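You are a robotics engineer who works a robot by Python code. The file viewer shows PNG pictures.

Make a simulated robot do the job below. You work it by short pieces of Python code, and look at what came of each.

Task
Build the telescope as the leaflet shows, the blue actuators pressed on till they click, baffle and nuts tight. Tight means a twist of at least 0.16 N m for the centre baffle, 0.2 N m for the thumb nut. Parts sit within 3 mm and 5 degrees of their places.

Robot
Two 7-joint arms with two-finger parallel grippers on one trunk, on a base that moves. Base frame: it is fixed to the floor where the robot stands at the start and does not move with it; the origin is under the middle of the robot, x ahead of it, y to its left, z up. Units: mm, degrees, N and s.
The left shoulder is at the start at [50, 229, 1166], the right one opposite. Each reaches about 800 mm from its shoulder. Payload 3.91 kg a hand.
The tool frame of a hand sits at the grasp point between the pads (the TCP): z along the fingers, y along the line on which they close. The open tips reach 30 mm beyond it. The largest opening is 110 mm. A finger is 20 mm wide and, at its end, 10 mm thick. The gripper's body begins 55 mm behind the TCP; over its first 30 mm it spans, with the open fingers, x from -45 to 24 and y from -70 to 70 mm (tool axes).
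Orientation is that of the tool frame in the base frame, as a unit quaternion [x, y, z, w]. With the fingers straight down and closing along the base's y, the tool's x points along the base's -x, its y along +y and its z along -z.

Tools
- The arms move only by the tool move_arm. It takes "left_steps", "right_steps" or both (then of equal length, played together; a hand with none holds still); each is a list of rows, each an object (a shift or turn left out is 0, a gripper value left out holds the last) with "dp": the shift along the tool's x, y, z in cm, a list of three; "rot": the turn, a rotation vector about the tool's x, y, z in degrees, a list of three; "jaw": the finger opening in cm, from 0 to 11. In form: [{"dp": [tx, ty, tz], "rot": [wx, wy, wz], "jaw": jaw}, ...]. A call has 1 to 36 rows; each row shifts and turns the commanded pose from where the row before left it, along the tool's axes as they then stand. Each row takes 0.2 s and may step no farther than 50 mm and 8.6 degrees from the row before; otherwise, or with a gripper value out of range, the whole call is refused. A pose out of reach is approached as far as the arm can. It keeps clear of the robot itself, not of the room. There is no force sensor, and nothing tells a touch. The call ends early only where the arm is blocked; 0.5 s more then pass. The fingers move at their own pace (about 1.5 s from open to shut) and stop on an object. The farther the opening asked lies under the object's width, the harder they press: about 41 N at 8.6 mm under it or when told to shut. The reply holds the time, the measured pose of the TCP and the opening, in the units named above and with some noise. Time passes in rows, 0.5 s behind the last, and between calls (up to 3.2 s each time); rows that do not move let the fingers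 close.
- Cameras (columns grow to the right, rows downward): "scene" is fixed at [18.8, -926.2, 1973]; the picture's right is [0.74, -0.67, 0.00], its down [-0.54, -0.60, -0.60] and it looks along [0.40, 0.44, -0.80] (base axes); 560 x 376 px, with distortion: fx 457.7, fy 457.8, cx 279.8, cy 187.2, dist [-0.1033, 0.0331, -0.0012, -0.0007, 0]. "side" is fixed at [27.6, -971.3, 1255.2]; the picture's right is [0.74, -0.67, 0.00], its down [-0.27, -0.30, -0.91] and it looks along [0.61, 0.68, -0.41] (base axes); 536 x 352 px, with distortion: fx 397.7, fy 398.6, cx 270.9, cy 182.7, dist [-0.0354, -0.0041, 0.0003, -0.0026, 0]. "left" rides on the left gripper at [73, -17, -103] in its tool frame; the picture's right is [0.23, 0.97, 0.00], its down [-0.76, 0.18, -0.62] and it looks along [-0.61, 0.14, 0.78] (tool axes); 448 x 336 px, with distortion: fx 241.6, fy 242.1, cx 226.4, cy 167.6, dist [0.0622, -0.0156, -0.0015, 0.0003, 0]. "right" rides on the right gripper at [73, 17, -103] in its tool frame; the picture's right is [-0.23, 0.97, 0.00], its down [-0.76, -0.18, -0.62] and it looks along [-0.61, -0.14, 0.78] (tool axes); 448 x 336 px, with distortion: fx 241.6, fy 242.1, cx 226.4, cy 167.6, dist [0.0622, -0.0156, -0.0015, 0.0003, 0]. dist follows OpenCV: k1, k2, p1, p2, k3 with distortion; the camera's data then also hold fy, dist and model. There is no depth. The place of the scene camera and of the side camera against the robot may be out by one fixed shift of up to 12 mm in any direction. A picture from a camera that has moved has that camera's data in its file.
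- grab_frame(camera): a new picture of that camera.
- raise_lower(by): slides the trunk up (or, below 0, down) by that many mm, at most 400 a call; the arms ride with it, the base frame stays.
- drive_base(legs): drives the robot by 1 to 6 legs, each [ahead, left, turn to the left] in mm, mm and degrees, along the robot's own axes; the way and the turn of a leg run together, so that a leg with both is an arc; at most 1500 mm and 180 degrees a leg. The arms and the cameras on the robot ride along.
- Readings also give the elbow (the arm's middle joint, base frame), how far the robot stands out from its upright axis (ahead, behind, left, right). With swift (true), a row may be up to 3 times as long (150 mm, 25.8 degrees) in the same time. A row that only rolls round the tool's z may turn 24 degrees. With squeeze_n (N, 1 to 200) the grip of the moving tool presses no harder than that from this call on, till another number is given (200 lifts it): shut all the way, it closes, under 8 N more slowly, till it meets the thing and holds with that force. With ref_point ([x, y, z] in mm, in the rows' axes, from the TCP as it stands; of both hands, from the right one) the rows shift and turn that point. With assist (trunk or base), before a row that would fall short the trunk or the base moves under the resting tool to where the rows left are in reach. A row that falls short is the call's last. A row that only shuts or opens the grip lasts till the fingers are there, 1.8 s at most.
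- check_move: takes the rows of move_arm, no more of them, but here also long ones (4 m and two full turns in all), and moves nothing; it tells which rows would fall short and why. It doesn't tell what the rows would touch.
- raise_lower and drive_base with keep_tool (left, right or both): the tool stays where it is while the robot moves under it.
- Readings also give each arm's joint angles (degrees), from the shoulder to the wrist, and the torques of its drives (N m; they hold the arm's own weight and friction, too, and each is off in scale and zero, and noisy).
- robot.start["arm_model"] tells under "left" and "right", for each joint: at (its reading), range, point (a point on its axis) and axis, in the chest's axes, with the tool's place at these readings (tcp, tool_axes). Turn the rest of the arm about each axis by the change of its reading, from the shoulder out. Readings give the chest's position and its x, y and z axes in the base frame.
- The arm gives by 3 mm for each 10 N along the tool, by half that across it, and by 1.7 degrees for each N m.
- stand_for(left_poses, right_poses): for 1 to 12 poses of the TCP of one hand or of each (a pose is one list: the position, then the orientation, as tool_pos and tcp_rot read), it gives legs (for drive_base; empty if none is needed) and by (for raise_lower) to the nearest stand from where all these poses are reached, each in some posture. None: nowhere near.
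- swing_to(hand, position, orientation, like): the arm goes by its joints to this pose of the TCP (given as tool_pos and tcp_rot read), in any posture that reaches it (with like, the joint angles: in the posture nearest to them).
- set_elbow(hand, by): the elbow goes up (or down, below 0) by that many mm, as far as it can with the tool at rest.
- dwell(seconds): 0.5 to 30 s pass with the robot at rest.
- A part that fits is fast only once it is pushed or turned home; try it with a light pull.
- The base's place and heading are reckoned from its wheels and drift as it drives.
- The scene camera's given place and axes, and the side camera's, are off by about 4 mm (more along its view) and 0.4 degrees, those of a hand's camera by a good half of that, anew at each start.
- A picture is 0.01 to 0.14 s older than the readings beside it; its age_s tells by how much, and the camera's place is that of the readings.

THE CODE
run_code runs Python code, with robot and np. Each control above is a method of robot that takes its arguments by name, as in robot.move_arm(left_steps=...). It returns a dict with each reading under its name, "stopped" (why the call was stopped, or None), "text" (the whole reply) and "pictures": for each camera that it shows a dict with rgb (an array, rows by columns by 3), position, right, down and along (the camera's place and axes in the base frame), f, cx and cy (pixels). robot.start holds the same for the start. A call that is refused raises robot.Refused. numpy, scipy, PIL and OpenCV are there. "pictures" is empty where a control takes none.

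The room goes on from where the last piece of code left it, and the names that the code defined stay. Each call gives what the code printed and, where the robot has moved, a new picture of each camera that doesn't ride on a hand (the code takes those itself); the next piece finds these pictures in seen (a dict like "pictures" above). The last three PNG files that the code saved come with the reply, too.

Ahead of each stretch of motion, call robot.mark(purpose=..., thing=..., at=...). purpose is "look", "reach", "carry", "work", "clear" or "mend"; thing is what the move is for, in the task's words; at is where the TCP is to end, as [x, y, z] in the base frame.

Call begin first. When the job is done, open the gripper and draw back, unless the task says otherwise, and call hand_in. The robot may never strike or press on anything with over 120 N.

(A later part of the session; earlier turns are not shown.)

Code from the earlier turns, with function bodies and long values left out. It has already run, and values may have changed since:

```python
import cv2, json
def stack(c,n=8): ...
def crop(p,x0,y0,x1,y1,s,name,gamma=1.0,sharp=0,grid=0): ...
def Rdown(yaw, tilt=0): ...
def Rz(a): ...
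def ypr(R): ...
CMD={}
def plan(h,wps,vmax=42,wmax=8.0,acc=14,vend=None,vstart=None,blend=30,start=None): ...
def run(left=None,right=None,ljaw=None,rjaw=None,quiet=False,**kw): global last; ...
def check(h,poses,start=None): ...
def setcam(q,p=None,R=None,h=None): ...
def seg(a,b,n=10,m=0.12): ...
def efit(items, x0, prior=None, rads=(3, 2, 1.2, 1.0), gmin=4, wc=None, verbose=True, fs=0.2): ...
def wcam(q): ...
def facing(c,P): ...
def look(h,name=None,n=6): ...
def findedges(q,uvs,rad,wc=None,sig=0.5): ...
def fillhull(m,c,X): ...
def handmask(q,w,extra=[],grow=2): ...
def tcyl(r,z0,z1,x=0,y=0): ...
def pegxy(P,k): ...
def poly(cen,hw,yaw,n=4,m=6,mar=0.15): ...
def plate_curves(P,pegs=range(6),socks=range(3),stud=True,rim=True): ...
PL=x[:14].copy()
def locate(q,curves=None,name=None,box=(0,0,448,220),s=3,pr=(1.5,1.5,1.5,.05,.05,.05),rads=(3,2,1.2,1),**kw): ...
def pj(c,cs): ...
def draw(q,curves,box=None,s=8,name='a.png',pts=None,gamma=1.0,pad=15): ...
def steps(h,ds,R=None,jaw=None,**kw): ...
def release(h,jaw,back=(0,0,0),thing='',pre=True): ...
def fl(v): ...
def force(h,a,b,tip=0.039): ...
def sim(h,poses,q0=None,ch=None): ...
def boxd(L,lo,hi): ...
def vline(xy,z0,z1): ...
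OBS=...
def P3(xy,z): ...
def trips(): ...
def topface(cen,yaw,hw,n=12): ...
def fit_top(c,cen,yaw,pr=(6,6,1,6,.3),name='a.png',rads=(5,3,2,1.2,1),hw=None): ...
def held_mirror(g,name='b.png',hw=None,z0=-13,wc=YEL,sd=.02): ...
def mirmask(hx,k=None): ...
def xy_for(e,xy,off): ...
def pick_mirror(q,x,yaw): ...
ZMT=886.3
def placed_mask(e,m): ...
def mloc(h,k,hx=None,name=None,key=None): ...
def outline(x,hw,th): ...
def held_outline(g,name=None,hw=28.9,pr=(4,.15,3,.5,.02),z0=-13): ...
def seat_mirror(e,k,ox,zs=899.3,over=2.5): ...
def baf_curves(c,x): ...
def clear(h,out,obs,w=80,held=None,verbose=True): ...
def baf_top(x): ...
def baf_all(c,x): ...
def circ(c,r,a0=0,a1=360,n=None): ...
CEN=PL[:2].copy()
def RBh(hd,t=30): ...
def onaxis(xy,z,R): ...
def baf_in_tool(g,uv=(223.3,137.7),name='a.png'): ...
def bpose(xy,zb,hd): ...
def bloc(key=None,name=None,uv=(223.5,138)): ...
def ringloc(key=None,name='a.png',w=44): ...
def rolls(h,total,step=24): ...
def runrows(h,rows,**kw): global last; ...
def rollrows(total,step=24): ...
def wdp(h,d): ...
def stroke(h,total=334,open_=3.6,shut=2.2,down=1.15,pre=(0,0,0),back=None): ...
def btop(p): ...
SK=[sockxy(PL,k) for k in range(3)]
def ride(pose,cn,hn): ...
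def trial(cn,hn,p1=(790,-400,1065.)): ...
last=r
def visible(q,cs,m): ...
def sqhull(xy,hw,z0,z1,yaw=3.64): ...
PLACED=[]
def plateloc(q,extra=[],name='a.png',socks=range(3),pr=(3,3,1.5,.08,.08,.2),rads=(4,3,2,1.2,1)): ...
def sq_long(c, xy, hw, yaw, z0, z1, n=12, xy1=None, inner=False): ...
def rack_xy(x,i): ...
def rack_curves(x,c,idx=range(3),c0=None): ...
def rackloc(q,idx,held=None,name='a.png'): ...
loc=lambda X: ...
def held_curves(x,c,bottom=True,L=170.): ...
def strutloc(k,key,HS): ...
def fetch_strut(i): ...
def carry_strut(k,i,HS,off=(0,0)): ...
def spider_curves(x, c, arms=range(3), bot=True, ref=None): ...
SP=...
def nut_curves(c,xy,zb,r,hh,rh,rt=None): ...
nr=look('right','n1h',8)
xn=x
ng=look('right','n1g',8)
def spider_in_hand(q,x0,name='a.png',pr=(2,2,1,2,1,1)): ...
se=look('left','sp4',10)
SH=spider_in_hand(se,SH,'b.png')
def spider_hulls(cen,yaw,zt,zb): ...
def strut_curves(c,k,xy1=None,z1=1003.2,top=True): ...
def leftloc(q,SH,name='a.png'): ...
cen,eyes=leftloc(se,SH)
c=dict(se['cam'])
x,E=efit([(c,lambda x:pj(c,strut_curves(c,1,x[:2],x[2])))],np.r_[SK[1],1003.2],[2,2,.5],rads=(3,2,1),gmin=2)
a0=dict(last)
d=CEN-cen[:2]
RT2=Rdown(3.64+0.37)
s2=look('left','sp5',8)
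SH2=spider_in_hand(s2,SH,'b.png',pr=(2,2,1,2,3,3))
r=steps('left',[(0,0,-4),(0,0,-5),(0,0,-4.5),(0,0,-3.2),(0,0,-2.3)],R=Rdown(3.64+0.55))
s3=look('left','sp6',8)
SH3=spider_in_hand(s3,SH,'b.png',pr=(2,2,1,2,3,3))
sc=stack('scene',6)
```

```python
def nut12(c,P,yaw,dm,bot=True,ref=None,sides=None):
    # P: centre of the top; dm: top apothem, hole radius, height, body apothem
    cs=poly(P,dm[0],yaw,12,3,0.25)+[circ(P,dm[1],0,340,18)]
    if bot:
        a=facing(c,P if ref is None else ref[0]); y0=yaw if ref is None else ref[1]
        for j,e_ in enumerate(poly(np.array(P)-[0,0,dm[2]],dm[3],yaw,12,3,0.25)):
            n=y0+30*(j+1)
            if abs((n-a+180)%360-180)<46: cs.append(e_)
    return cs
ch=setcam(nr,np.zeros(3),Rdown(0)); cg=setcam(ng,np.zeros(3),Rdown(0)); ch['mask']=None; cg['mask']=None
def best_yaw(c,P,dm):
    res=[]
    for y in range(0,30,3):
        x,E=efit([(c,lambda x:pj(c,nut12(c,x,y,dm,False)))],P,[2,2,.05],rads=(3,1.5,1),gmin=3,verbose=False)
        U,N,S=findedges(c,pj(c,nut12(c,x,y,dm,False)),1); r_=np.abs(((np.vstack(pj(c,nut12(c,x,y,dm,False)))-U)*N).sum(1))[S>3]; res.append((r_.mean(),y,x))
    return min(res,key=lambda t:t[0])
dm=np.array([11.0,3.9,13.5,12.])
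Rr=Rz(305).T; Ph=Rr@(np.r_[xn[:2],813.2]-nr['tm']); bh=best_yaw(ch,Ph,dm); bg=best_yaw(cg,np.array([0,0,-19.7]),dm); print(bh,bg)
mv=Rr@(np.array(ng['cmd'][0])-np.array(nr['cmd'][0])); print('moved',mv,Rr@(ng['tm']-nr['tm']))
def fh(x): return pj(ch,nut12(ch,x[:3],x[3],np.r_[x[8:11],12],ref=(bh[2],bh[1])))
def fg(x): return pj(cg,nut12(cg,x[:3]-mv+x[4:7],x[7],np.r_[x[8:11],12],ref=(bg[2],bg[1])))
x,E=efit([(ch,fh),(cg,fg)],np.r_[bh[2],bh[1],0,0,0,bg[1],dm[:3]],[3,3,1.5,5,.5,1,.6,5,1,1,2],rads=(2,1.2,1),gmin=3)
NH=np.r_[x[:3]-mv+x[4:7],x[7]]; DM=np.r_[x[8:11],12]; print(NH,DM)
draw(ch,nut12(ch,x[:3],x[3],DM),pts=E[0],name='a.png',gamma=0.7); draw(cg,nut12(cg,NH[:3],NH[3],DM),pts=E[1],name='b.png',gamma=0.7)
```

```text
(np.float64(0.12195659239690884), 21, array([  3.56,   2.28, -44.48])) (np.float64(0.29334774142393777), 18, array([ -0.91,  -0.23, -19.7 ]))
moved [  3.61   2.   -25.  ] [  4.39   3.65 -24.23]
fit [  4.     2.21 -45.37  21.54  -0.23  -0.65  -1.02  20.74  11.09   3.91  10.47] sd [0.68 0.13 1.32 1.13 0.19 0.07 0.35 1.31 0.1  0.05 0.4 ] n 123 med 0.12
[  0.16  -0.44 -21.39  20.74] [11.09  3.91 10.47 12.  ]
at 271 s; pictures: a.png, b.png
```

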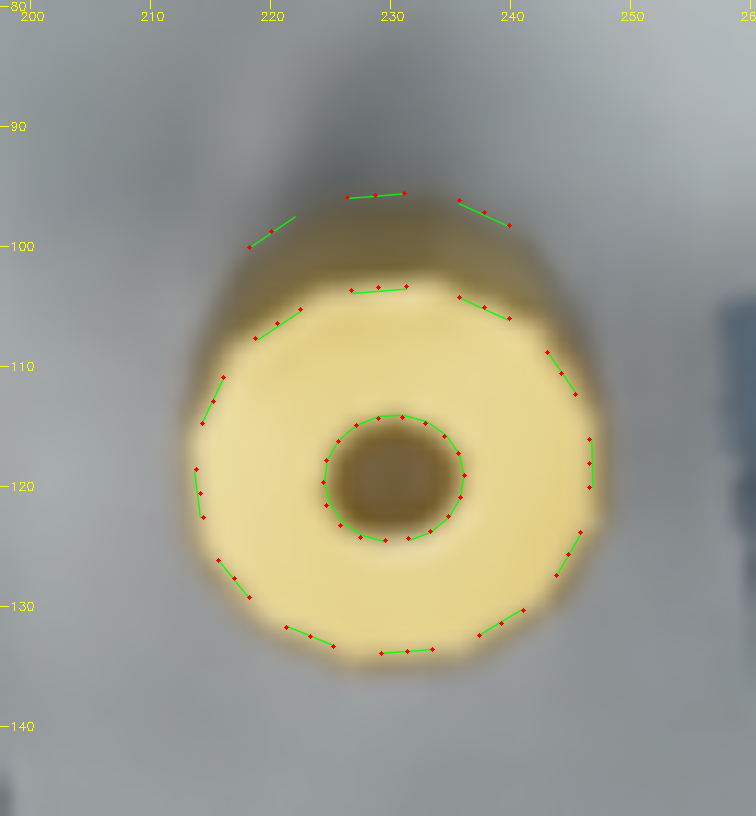

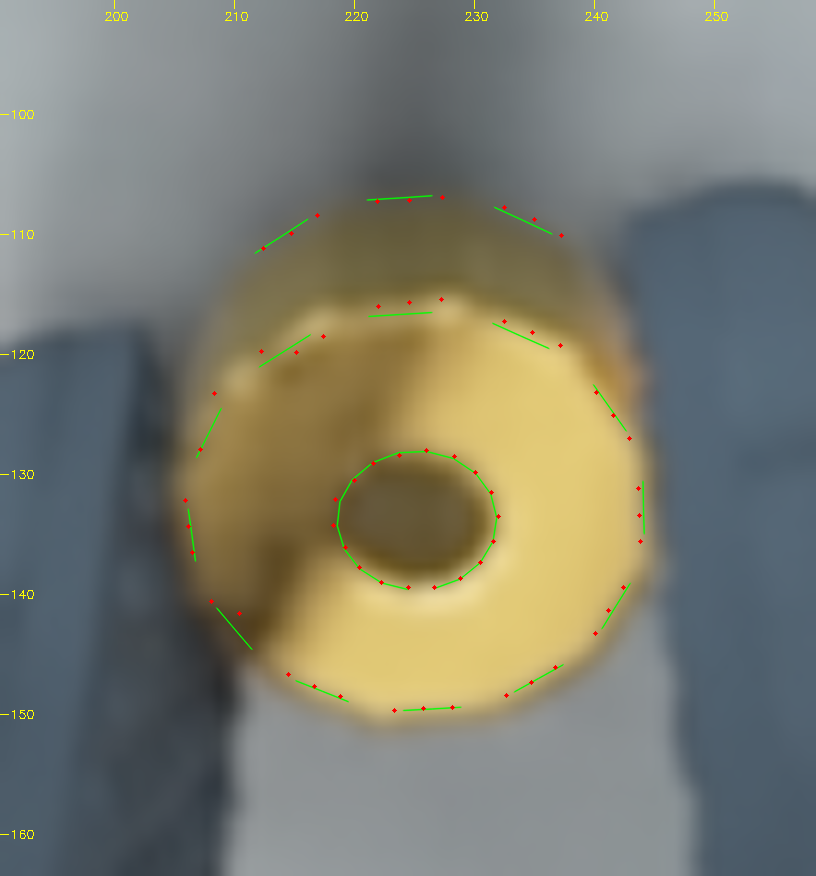

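```python
ZSP=1015.3; ZTIP=1027.2
OBS['spider']=(np.vstack([seg(P3(CEN,1009),P3(SK[k],1009),25,0) for k in range(3)]+[circ(P3(CEN,1009),18,0,360,13)]),6)
r=release('left',62,back=(0,0,1.5),thing='spider')
p0=CMD['left'][0]
pl_=plan('left',[(P3(p0[:2],1100),CMD['left'][1],35),(np.array([570,-60,1095.]),Rdown(10),80),(np.array([540,130,1040.]),Rdown(15))],vmax=42,acc=12)
def nut_path(k,yaw,NH,gap=10,off=(0,0),zc=1098):
    p0,R0=CMD['right']; Rt=Rdown(yaw); xy=SK[k]-Rz(yaw)[:2,:2]@NH[:2]+off; tgt=P3(xy,ZTIP+gap+12-NH[2])
    y0=ypr(R0)[0]; dy=(yaw-y0)%360; dv=(xy-p0[:2]); L=np.linalg.norm(dv); 
    return plan('right',[(p0+[0,0,70],R0,45),(P3(p0[:2]+dv/L*70,zc),Rdown(y0+dy*0.35),90),(P3(xy,zc),Rdown(yaw),16),(tgt,Rt)],vmax=42,acc=12,vend=4)
pr_=nut_path(2,52,NH,off=(-0.8,-1.2))
print(len(pl_),len(pr_),check('left',pl_),check('right',pr_))
o=sim('left',pl_); clear('left',o,OBS,w=62); o=sim('right',pr_); clear('right',o,OBS,w=24,held=((-12,-12,20),(12,12,34))); print(np.round([np.r_[p,q[6]] for q,_,p,R in o]))
```

```text
14 20 every row is in reach every row is in reach
{'struts': (48, 'fing', 5), 'leaflet': (285, 'fing', 0), 'baffle': (76, 'fing', 0), 'mirrors': (130, 'fing', 0), 'spider': (9, 'fing', 0)} joint margins [59. 20. 51. 18. 54. 20. 83.] end q [108.  71. -96. 126. 101. -95.  70.] elbow [ 352.  362. 1197.]
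{'struts': (3, 'held', 19), 'leaflet': (337, 'fing', 19), 'baffle': (132, 'held', 19), 'mirrors': (149, 'held', 19), 'spider': (22, 'held', 19)} joint margins [76. 49. 50. 21. 66.  4. 11.] end q [  91.   54.  -71.  123.  -78.  106. -161.] elbow [ 436. -623. 1173.]
[[ 502. -631.  846. -108.]
 [ 502. -631.  869. -108.]
 [ 503. -628.  903. -108.]
 [ 504. -620.  935. -113.]
 [ 506. -607.  973. -118.]
 [ 509. -593. 1011. -122.]
 [ 511. -576. 1046. -126.]
 [ 515. -553. 1073. -128.]
 [ 518. -534. 1085. -131.]
 [ 521. -517. 1092. -135.]
 [ 525. -497. 1096. -138.]
 [ 528. -475. 1098. -142.]
 [ 532. -453. 1098. -145.]
 [ 536. -430. 1098. -148.]
 [ 540. -407. 1098. -152.]
 [ 543. -385. 1098. -155.]
 [ 546. -369. 1098. -159.]
 [ 547. -360. 1093. -161.]
 [ 548. -358. 1078. -161.]
 [ 548. -358. 1071. -161.]]
at 272 s; pictures: scene, side
```

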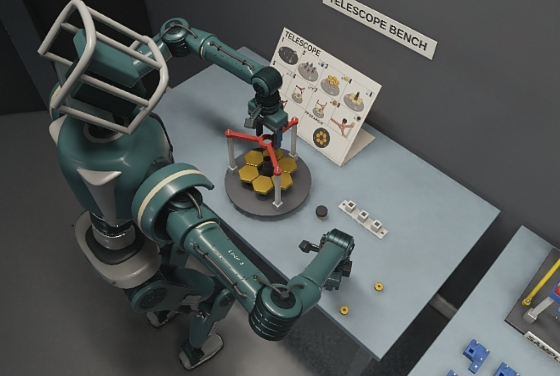

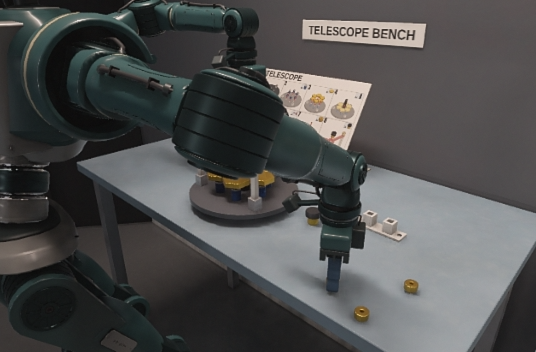

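```python
pr_=nut_path(2,46,NH,off=(-0.8,-1.2),zc=1092); t=check('right',pr_); print(t); assert t=='every row is in reach'
robot.mark(purpose='carry',thing='thumb nut',at=fl(pr_[-1][0]-[0,0,14]))
r=run(left=pl_,right=pr_); print(r['text'][-700:])
e=look('right','n1e',10); crop(e,0,0,448,230,3,'a.png',grid=20); crop(e,185,60,265,160,9,'b.png',gamma=0.7,grid=10)
```

```text
every row is in reach
  left t 276.2 tcp [ 540.   130.  1043.5] err [0.  0.  3.5] ypr [14.82  0.03  0.23] w 62.5 q [109.2, 70.6, -96.5, 125.4, 101.7, -96.1, 69.5] elbow [350.3, 360.2, 1199.3] chest 1160.9 
  right t 276.2 tcp [ 548.6 -356.1 1069.7] err [ 0.86  1.5  -0.89] ypr [45.8   0.26  0.02] w 22.8 q [92.1, 54.1, -71.7, 123.1, -77.7, 105.7, -154.6] elbow [436.9, -621.7, 1174.0] chest 1160.9 
 0.0, -0.12, -0.12]
left_elbow: [350.3, 360.2, 1199.3]
right_tool_pos: [548.6, -356.1, 1069.7]
right_tcp_rot: [-0.389, 0.921, 0.001, 0.002]
right_grip_width: 22.8
right_joint angles: [92.1, 54.1, -71.7, 123.1, -77.7, 105.7, -154.6]
right_joint torques: [10.26, -0.91, 6.19, -0.42, 0.18, 0.17, 0.0]
right_elbow: [436.9, -621.7, 1174.0]
left joints allow a turn about the tool's z of: [240.0, -100.0]
right joints allow a turn about the tool's z of: [330.0, -10.0]
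trunk travel left (down, up): [-382.0, 121.0]
robot x, y, heading: [188.9, -151.5, 0.1]
stands out: [416.0, 295.0, 578.0, 534.0]
chest position: [187.4, -155.2, 1160.9]
chest axes: [[1.0, 0.004, 0.0], [-0.004, 1.0, 0.0], [0.0, 0.0, 1.0]]
at 276 s; pictures: scene, side, a.png, b.png
```

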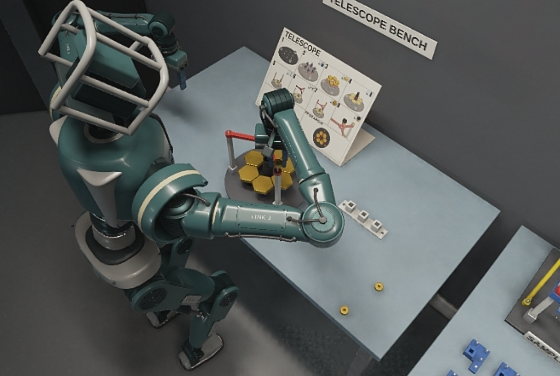

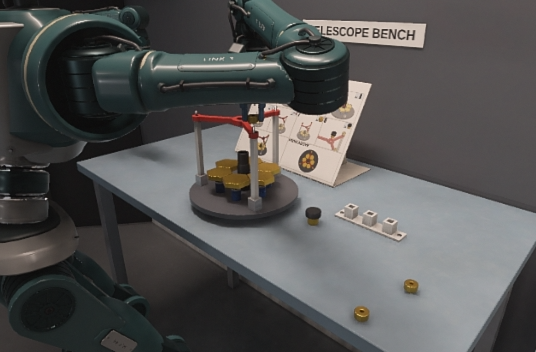

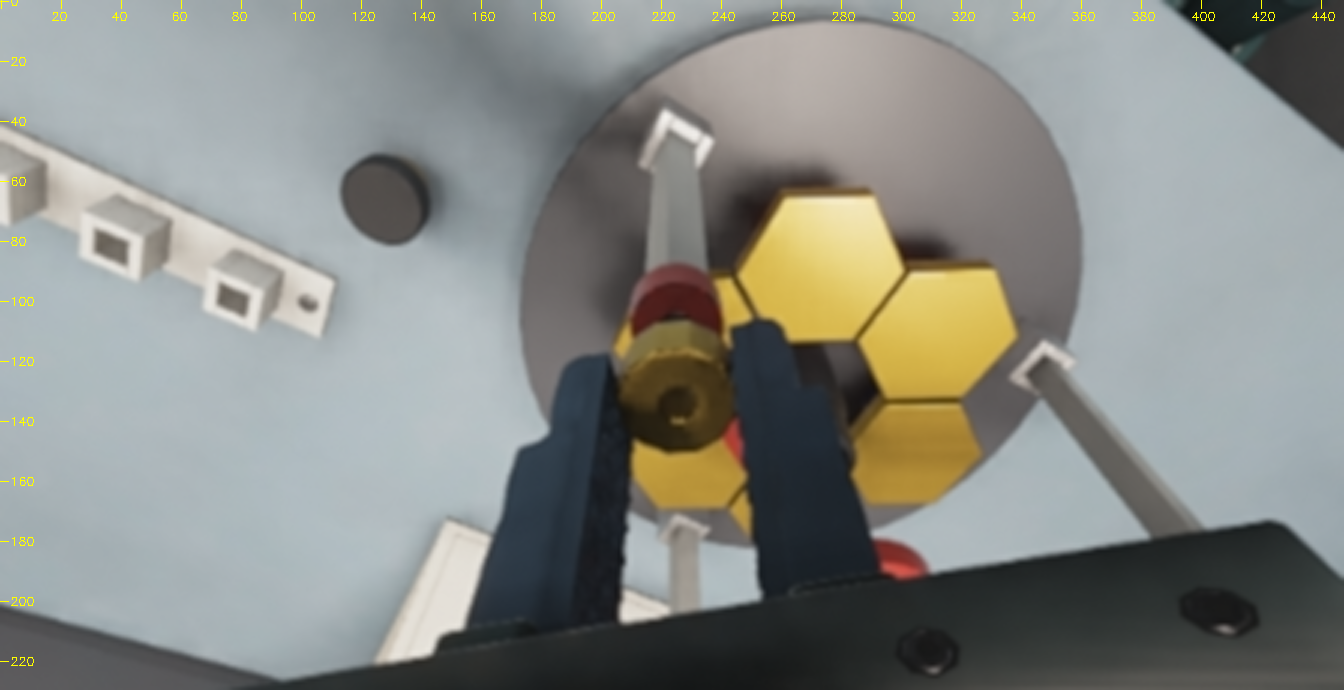

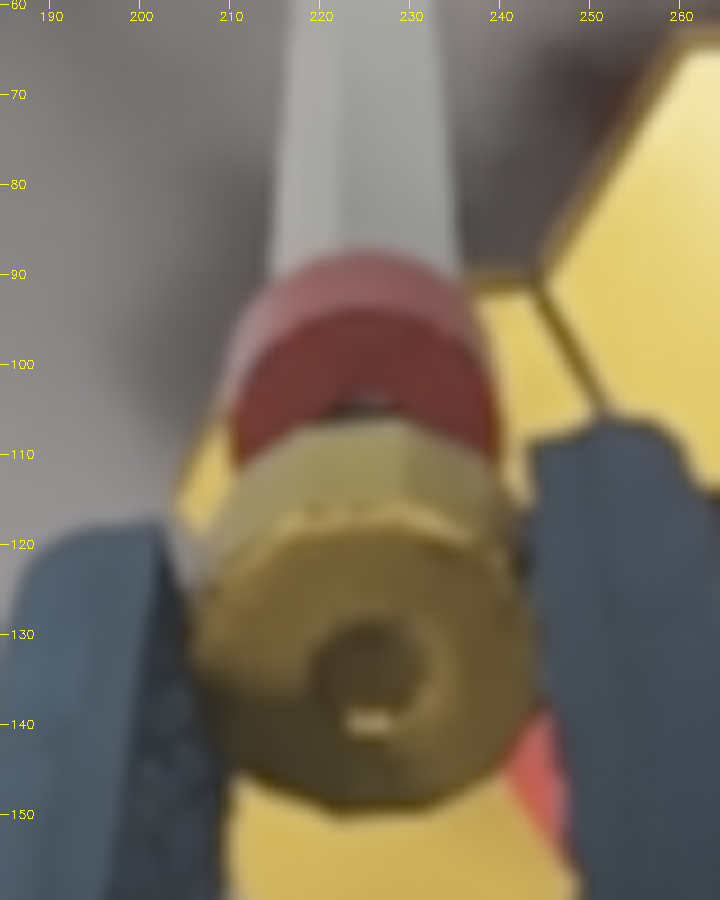

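```python
NUTS=[]
def toploc(q,extra=[],name='a.png',pr=(2,2,2,.08,.08,.12)):
    if not q.get('yc'): q['tR']=Rz(-0.33)@q['tR']; q['yc']=True
    m=handmask(q,q['w']+1,extra); cw=wcam(q); q['hm']=m.copy()
    for H in spider_hulls(CEN,3.64,ZSP+0.5,1002.5): fillhull(m,cw,H)
    for k in NUTS: fillhull(m,cw,np.vstack([circ(P3(SK[k],ZSP),13),circ(P3(SK[k],ZSP+13),13)]))
    m=cv2.dilate(m,np.ones((3,3),np.uint8)); q['mask']=m.copy(); mb=m.copy()
    fillhull(mb,cw,np.vstack([circ(P3(CEN,880),15),circ(P3(CEN,933),16.5)]))
    ms=placed_mask(q,mb)
    for k in PLACED: fillhull(mb,cw,sqhull(SK[k],8,861,1003))
    m2=placed_mask(q,mb); m3=m2.copy()
    for k in range(3): fillhull(m3,cw,sqhull(SK[k],13,833,863))
    cs=visible(q,plate_curves(PL,pegs=[],socks=[],stud=False),m3)+visible(q,[u for k in range(3) for u in poly(P3(SK[k],860.9),11,3.64)],m2)
    mc=visible(q,[e for k in range(6) for e in topface(P3(pegxy(PL,k),ZMT),33.64,28.4,8)],mb)
    sc=visible(q,[u[4:] for k in range(3) for u in sq_long(cw,SK[k],6,3.64,833.2,1003.2,n=24)],ms)
    return locate(q,cs+mc+sc,name=name,pr=pr,rads=(3,2,1.2,1))
def eye_curves(c,xy,k,hole=True):
    a=facing(c,P3(SK[k],ZSP)); arm_=3.64+120*k+180; cs=[]
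    for z,rng in ((ZSP,range(-100,100,25)),(ZSP-11.7,range(-50,50,25))):
        for b in rng:
            if abs((a+b+12.5-arm_+180)%360-180)>50: cs.append(circ(P3(xy,z),SP[7],a+b,a+b+20,3))
    if hole: cs.append(circ(P3(xy,ZSP),SP[8],a-35,a+35,4))
    return cs
def nutloc(e,k,NH,hole=True,fitnut=True):
    toploc(e,[tcyl(12.5,-NH[2]-1,-NH[2]+12.5,-NH[0],NH[1])])
    c=dict(e['cam']); c['mask']=cv2.erode(e['hm'],np.ones((3,3),np.uint8))
    x,E=efit([(c,lambda x:pj(c,eye_curves(c,x,k,hole)))],SK[k],[1.5,1.5],rads=(2.5,1.5,1),gmin=2); print('eye-nominal',x-SK[k])
    Wd=lambda X:e['vp']+(e['vR']@Rdown(0)@np.asarray(X).T).T
    cg=setcam(e,np.zeros(3),Rdown(0)); cg['mask']=None; y=NH.copy(); E2=[np.zeros((0,2))]
    if fitnut: y,E2=efit([(cg,lambda y:pj(cg,nut12(cg,y[:3],y[3],DM,ref=(NH[:3],NH[3]))))],NH,[.5,.5,.15,3],rads=(1.5,1),gmin=2)
    nb=Wd(y[:3]-[0,0,12]); print('nut bottom',nb,'stud-nut',SK[k]-nb[:2],'eye-nut',x-nb[:2],'gap to tip',nb[2]-ZTIP)
    draw(c,eye_curves(c,x,k,hole)+[Wd(u) for u in nut12(cg,y[:3],y[3],DM)],(185,70,265,160),9,'b.png',np.vstack([E[0],E2[0]]),gamma=0.7)
    e['nb']=nb; e['eye']=x; e['nh']=y; return e
nutloc(e,2,NH); sd=stack('side',8); crop(sd,232,98,278,150,16,'c.png',gamma=0.8,grid=10)
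```

```text
fit [-0.53 -1.14  0.19  0.12 -0.01  0.22] sd [0.18 0.16 0.17 0.03 0.03 0.02] n 318 med 0.12
visual tcp [ 548.2  -356.7  1069.52] [45.66  0.32  0.16] cmd-visual [-0.47 -0.9   1.08]
fit [ 548.53 -356.52] sd [0.06 0.06] n 30 med 0.23
eye-nominal [-0.44  0.07]
fit [  0.19  -0.32 -21.33  21.12] sd [0.08 0.04 0.14 1.48] n 62 med 0.42
nut bottom [ 548.63 -356.59 1036.19] stud-nut [0.33 0.  ] eye-nut [-0.11  0.07] gap to tip 8.98550367067287
at 276 s; pictures: a.png, b.png, c.png
```

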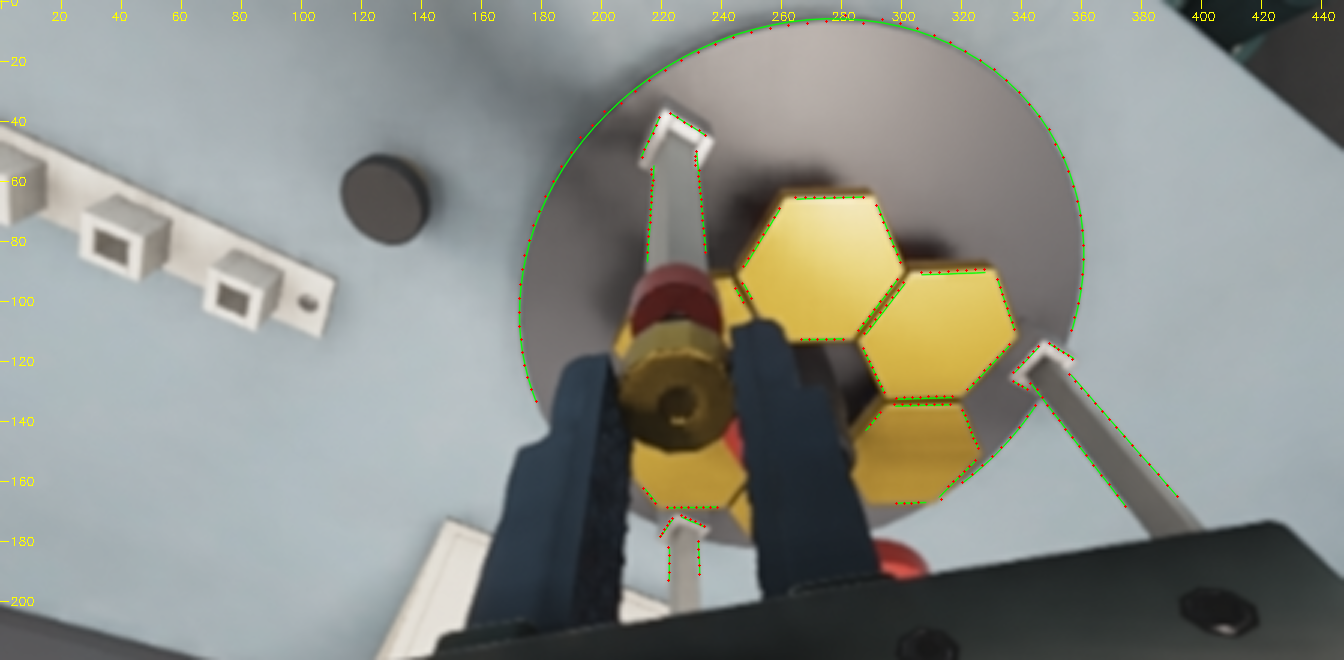

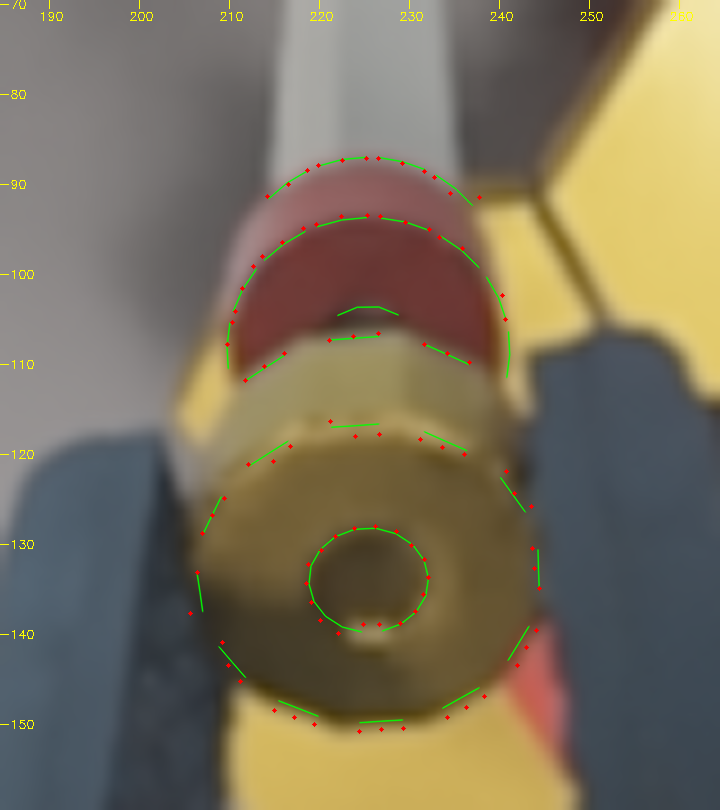

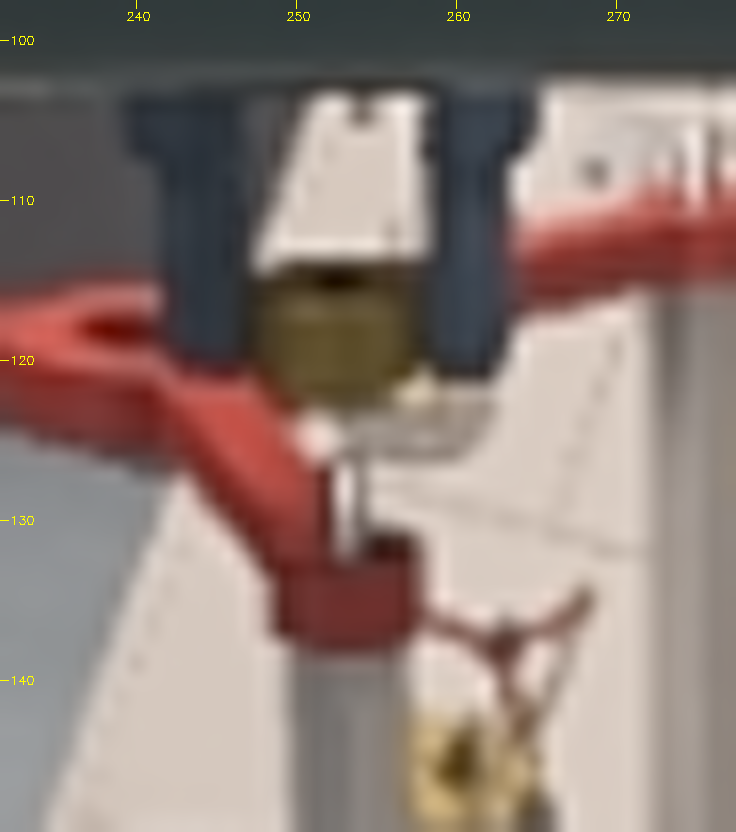

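```python
a0=dict(last)
r=steps('right',[(0.1,0,-3),(0,0,-3.5),(0,0,-3),(0,0,-2),(0,0,-1.5)]); print(force('right',a0,r,0.03))
e1=look('right','n1a',8); nutloc(e1,2,NH,False); sd=stack('side',8); crop(sd,232,98,278,150,16,'c.png',gamma=0.8,grid=10)
```

```text
right t 277.5 tcp [ 547.7 -356.3 1056. ] err [-0.14  1.3  -1.59] ypr [45.8   0.26  0.02] w 22.8 q [90.4, 54.6, -72.5, 124.0, -79.6, 104.3, -154.8] elbow [433.4, -626.7, 1168.0] chest 1160.9 
(array([-1.04, -1.43, -1.07]), array([-0.77,  0.92, -0.09,  0.62, -0.11, -0.14, -0.04]))
fit [ 0.14 -1.14  0.07  0.1   0.03  0.11] sd [0.19 0.15 0.17 0.03 0.03 0.02] n 293 med 0.13
visual tcp [ 548.42 -356.72 1056.23] [45.65  0.28  0.21] cmd-visual [-0.58 -0.88  1.36]
fit [ 548.29 -356.8 ] sd [0.06 0.08] n 23 med 0.19
eye-nominal [-0.67 -0.21]
fit [  0.27  -0.38 -21.32  20.49] sd [0.08 0.04 0.14 1.56] n 63 med 0.34
nut bottom [ 548.91 -356.6  1022.91] stud-nut [0.05 0.01] eye-nut [-0.62 -0.2 ] gap to tip -4.288236340866206
at 278 s; pictures: scene, side, a.png, b.png, c.png
```

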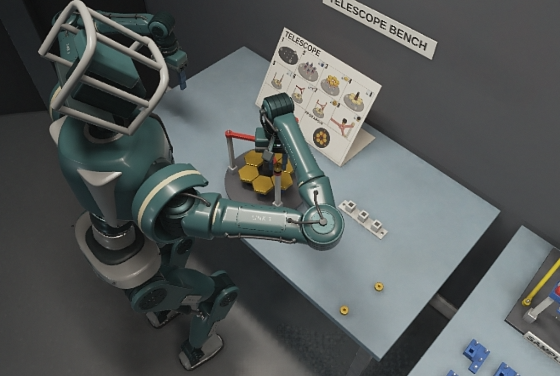

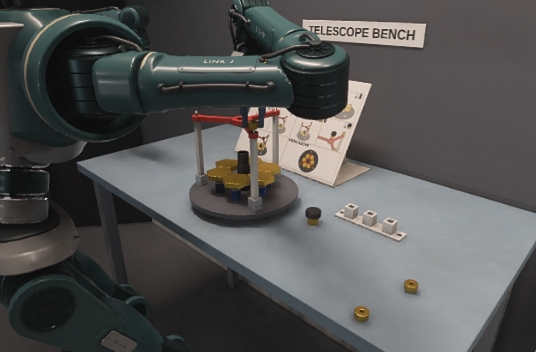

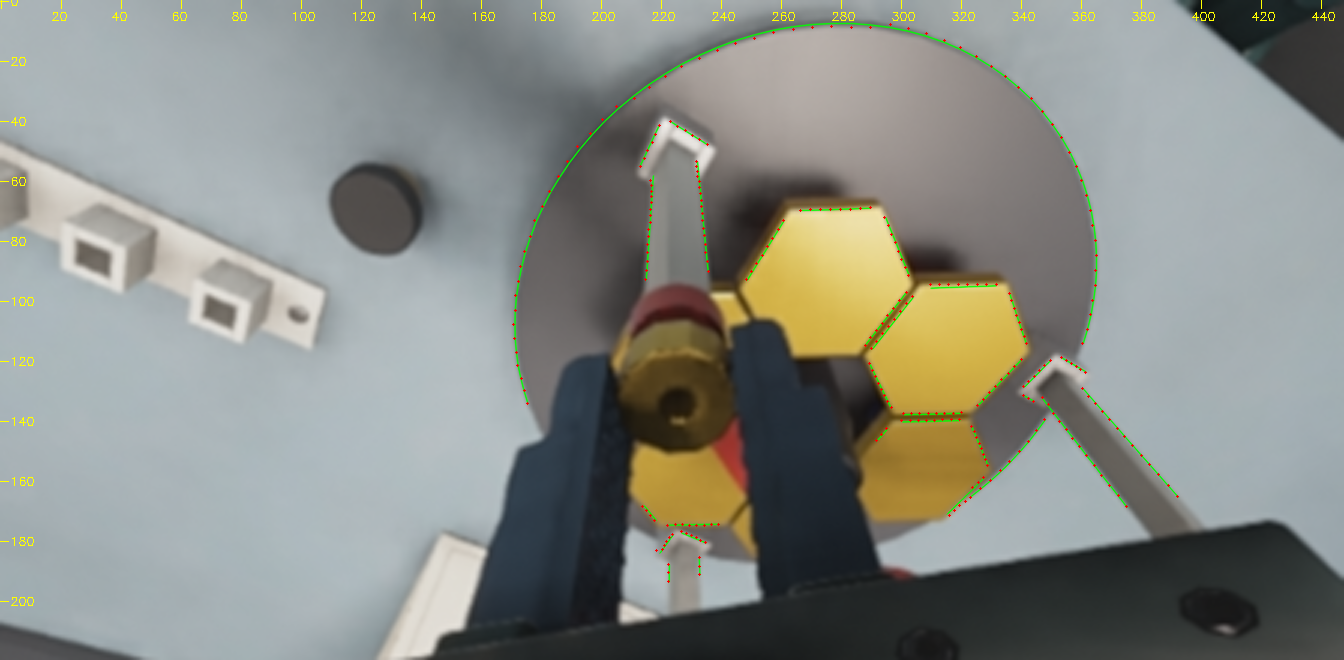

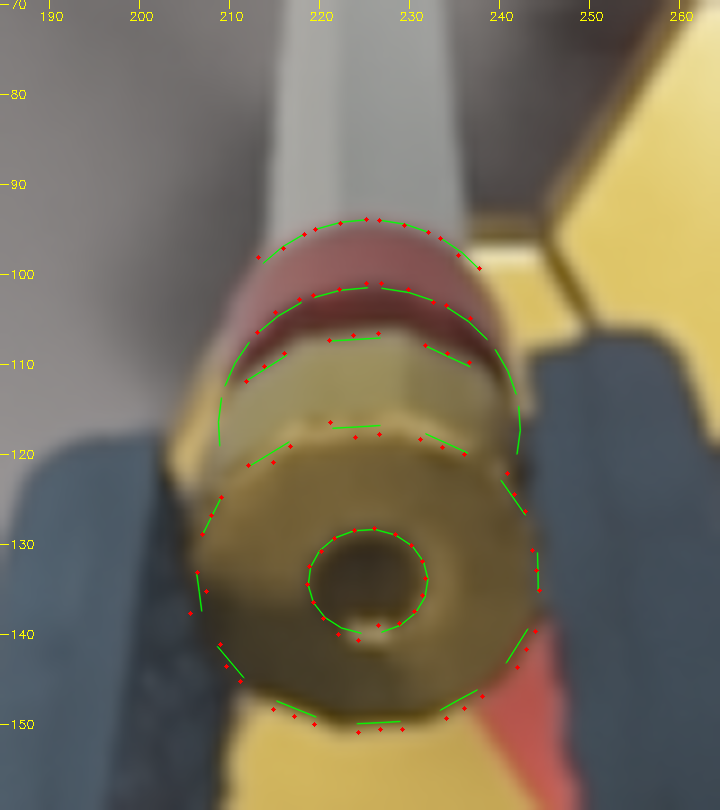

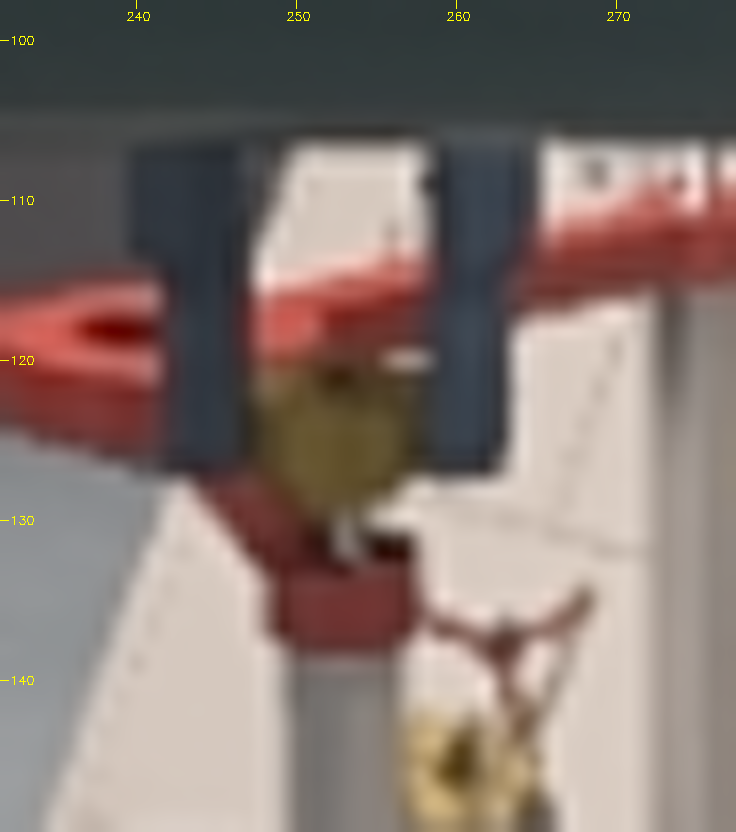

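```python
r=steps('right',[(0,0,-2),(0,0,-2),(0,0,-1.5)]); print(force('right',a0,r,0.03))
e2=look('right','n1b',8); nutloc(e2,2,NH,False); sd=stack('side',8); crop(sd,232,98,278,150,16,'c.png',gamma=0.8,grid=10)
```

```text
right t 278.3 tcp [ 549.  -355.3 1055.1] err [1.16 2.3  3.01] ypr [45.65  0.36 -0.03] w 22.8 q [90.0, 54.7, -72.6, 124.2, -80.1, 104.0, -154.8] elbow [433.4, -623.5, 1166.7] chest 1161.1 
(array([ 0.14,  0.2 , -9.34]), array([-3.3 ,  0.2 , -1.94,  0.62, -0.16, -0.2 , -0.02]))
fit [-0.59 -2.5  -0.31  0.16  0.16  0.26] sd [0.19 0.16 0.17 0.04 0.03 0.02] n 292 med 0.13
visual tcp [ 548.54 -356.7  1053.98] [45.7   0.36  0.08] cmd-visual [-0.7  -0.9  -1.89]
fit [ 548.64 -356.44] sd [0.06 0.1 ] n 14 med 0.12
eye-nominal [-0.32  0.15]
fit [  0.25  -0.37 -21.31  20.76] sd [0.08 0.04 0.14 1.58] n 62 med 0.34
nut bottom [ 549.09 -356.6  1020.67] stud-nut [-0.13  0.01] eye-nut [-0.45  0.16] gap to tip -6.532722491529171
at 278 s; pictures: scene, side, a.png, b.png, c.png
```

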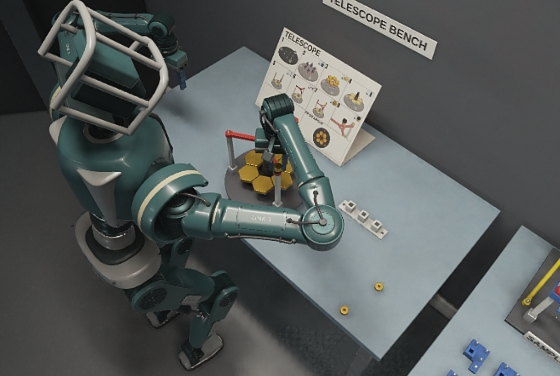

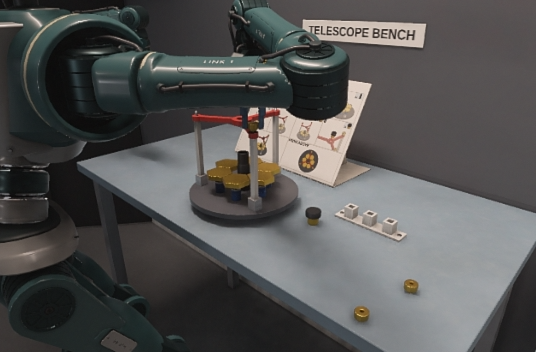

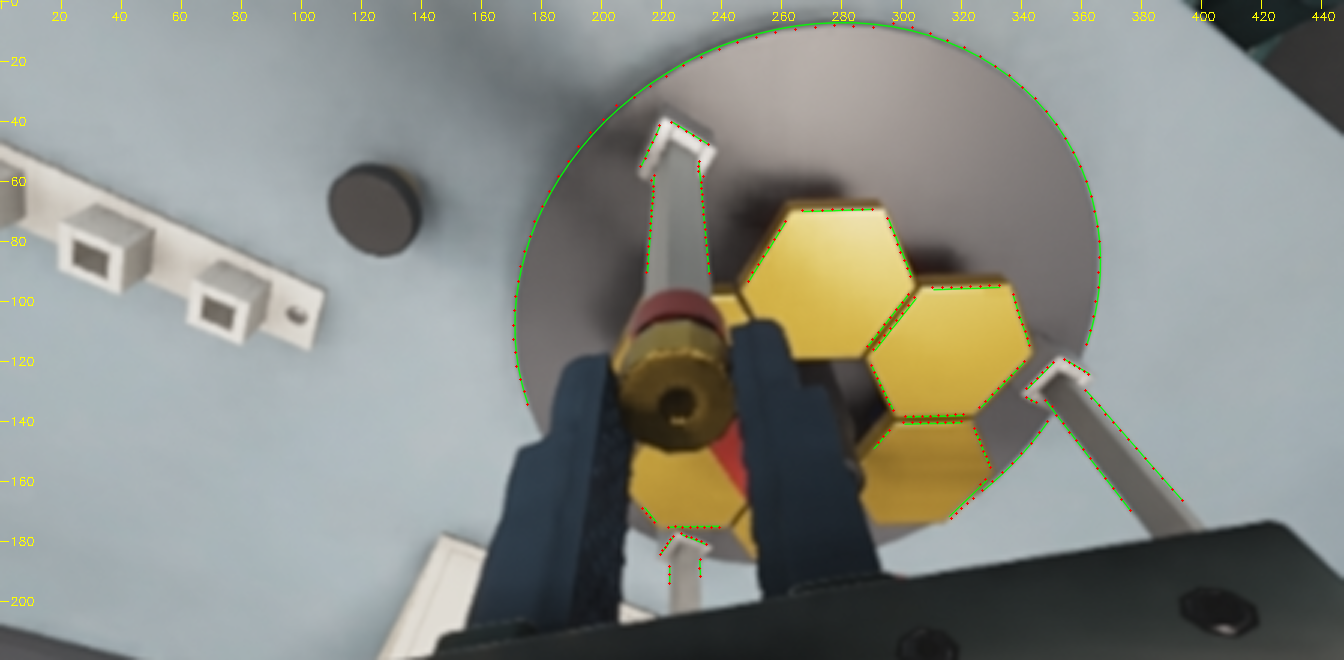

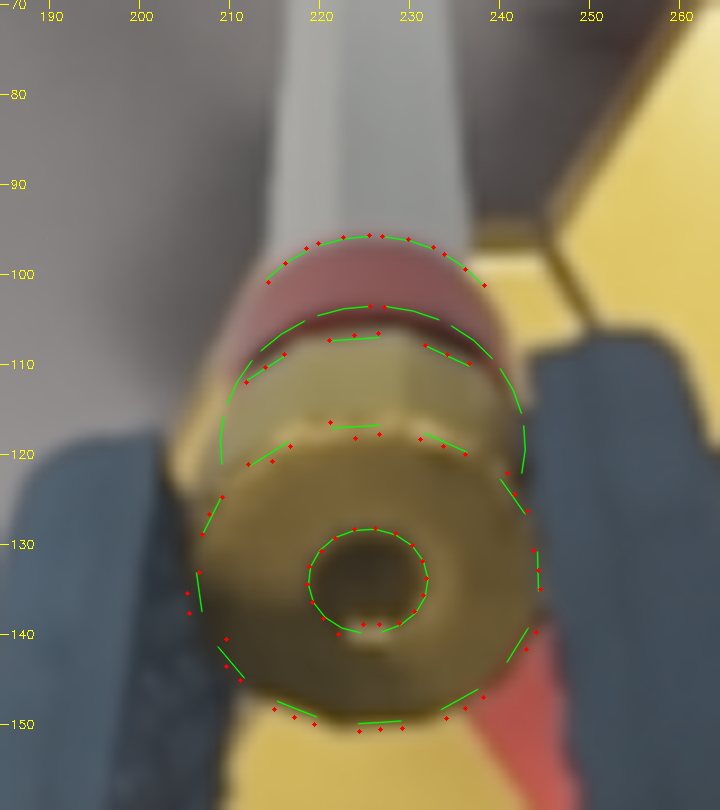

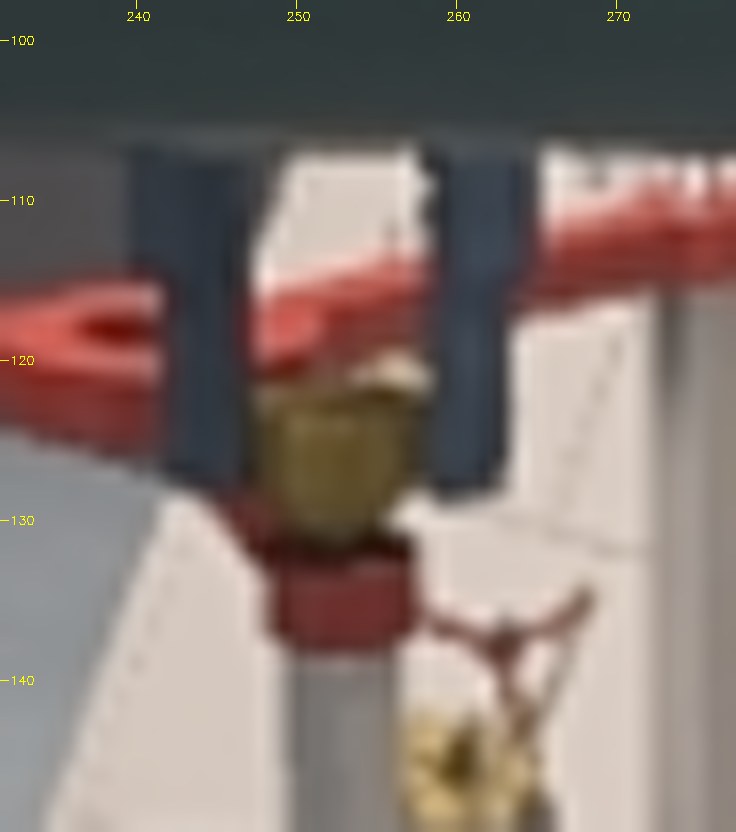

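```python
robot.mark(purpose='work',thing='thumb nut',at=fl(CMD['right'][0]))
rows=rollrows(320); print(robot.check_move(right_steps=rows)['text'])
r=runrows('right',rows)
e3=look('right','n1c',8); nutloc(e3,2,NH,False); sd=stack('side',8); crop(sd,232,98,278,150,16,'c.png',gamma=0.8,grid=10)
```

```text
every row is in reach
  right t 281.6 tcp [ 548.8 -355.  1053.9] err [0.96 2.6  1.81] ypr [85.54  0.08 -0.08] w 22.8 q [103.1, 55.7, -87.9, 124.0, -76.6, 96.5, 164.0] elbow [424.4, -627.7, 1207.8] chest 1161.2 
   torques [8.69, -1.58, 4.72, 0.03, 0.18, 0.37, 0.01]
fit [-0.4  -2.25 -1.13  0.14  0.01  0.26] sd [0.15 0.25 0.19 0.05 0.03 0.02] n 218 med 0.17
visual tcp [ 548.87 -356.35 1052.82] [85.42  0.13  0.06] cmd-visual [-1.03 -1.25 -0.73]
fit [ 549.11 -357.38] sd [0.09 0.05] n 17 med 0.08
eye-nominal [ 0.15 -0.79]
fit [  0.24  -0.19 -21.4   23.58] sd [0.08 0.04 0.14 1.3 ] n 59 med 0.3
nut bottom [ 549.05 -356.04 1019.43] stud-nut [-0.09 -0.55] eye-nut [ 0.06 -1.33] gap to tip -7.773432698434135
at 282 s; pictures: scene, side, a.png, b.png, c.png
```

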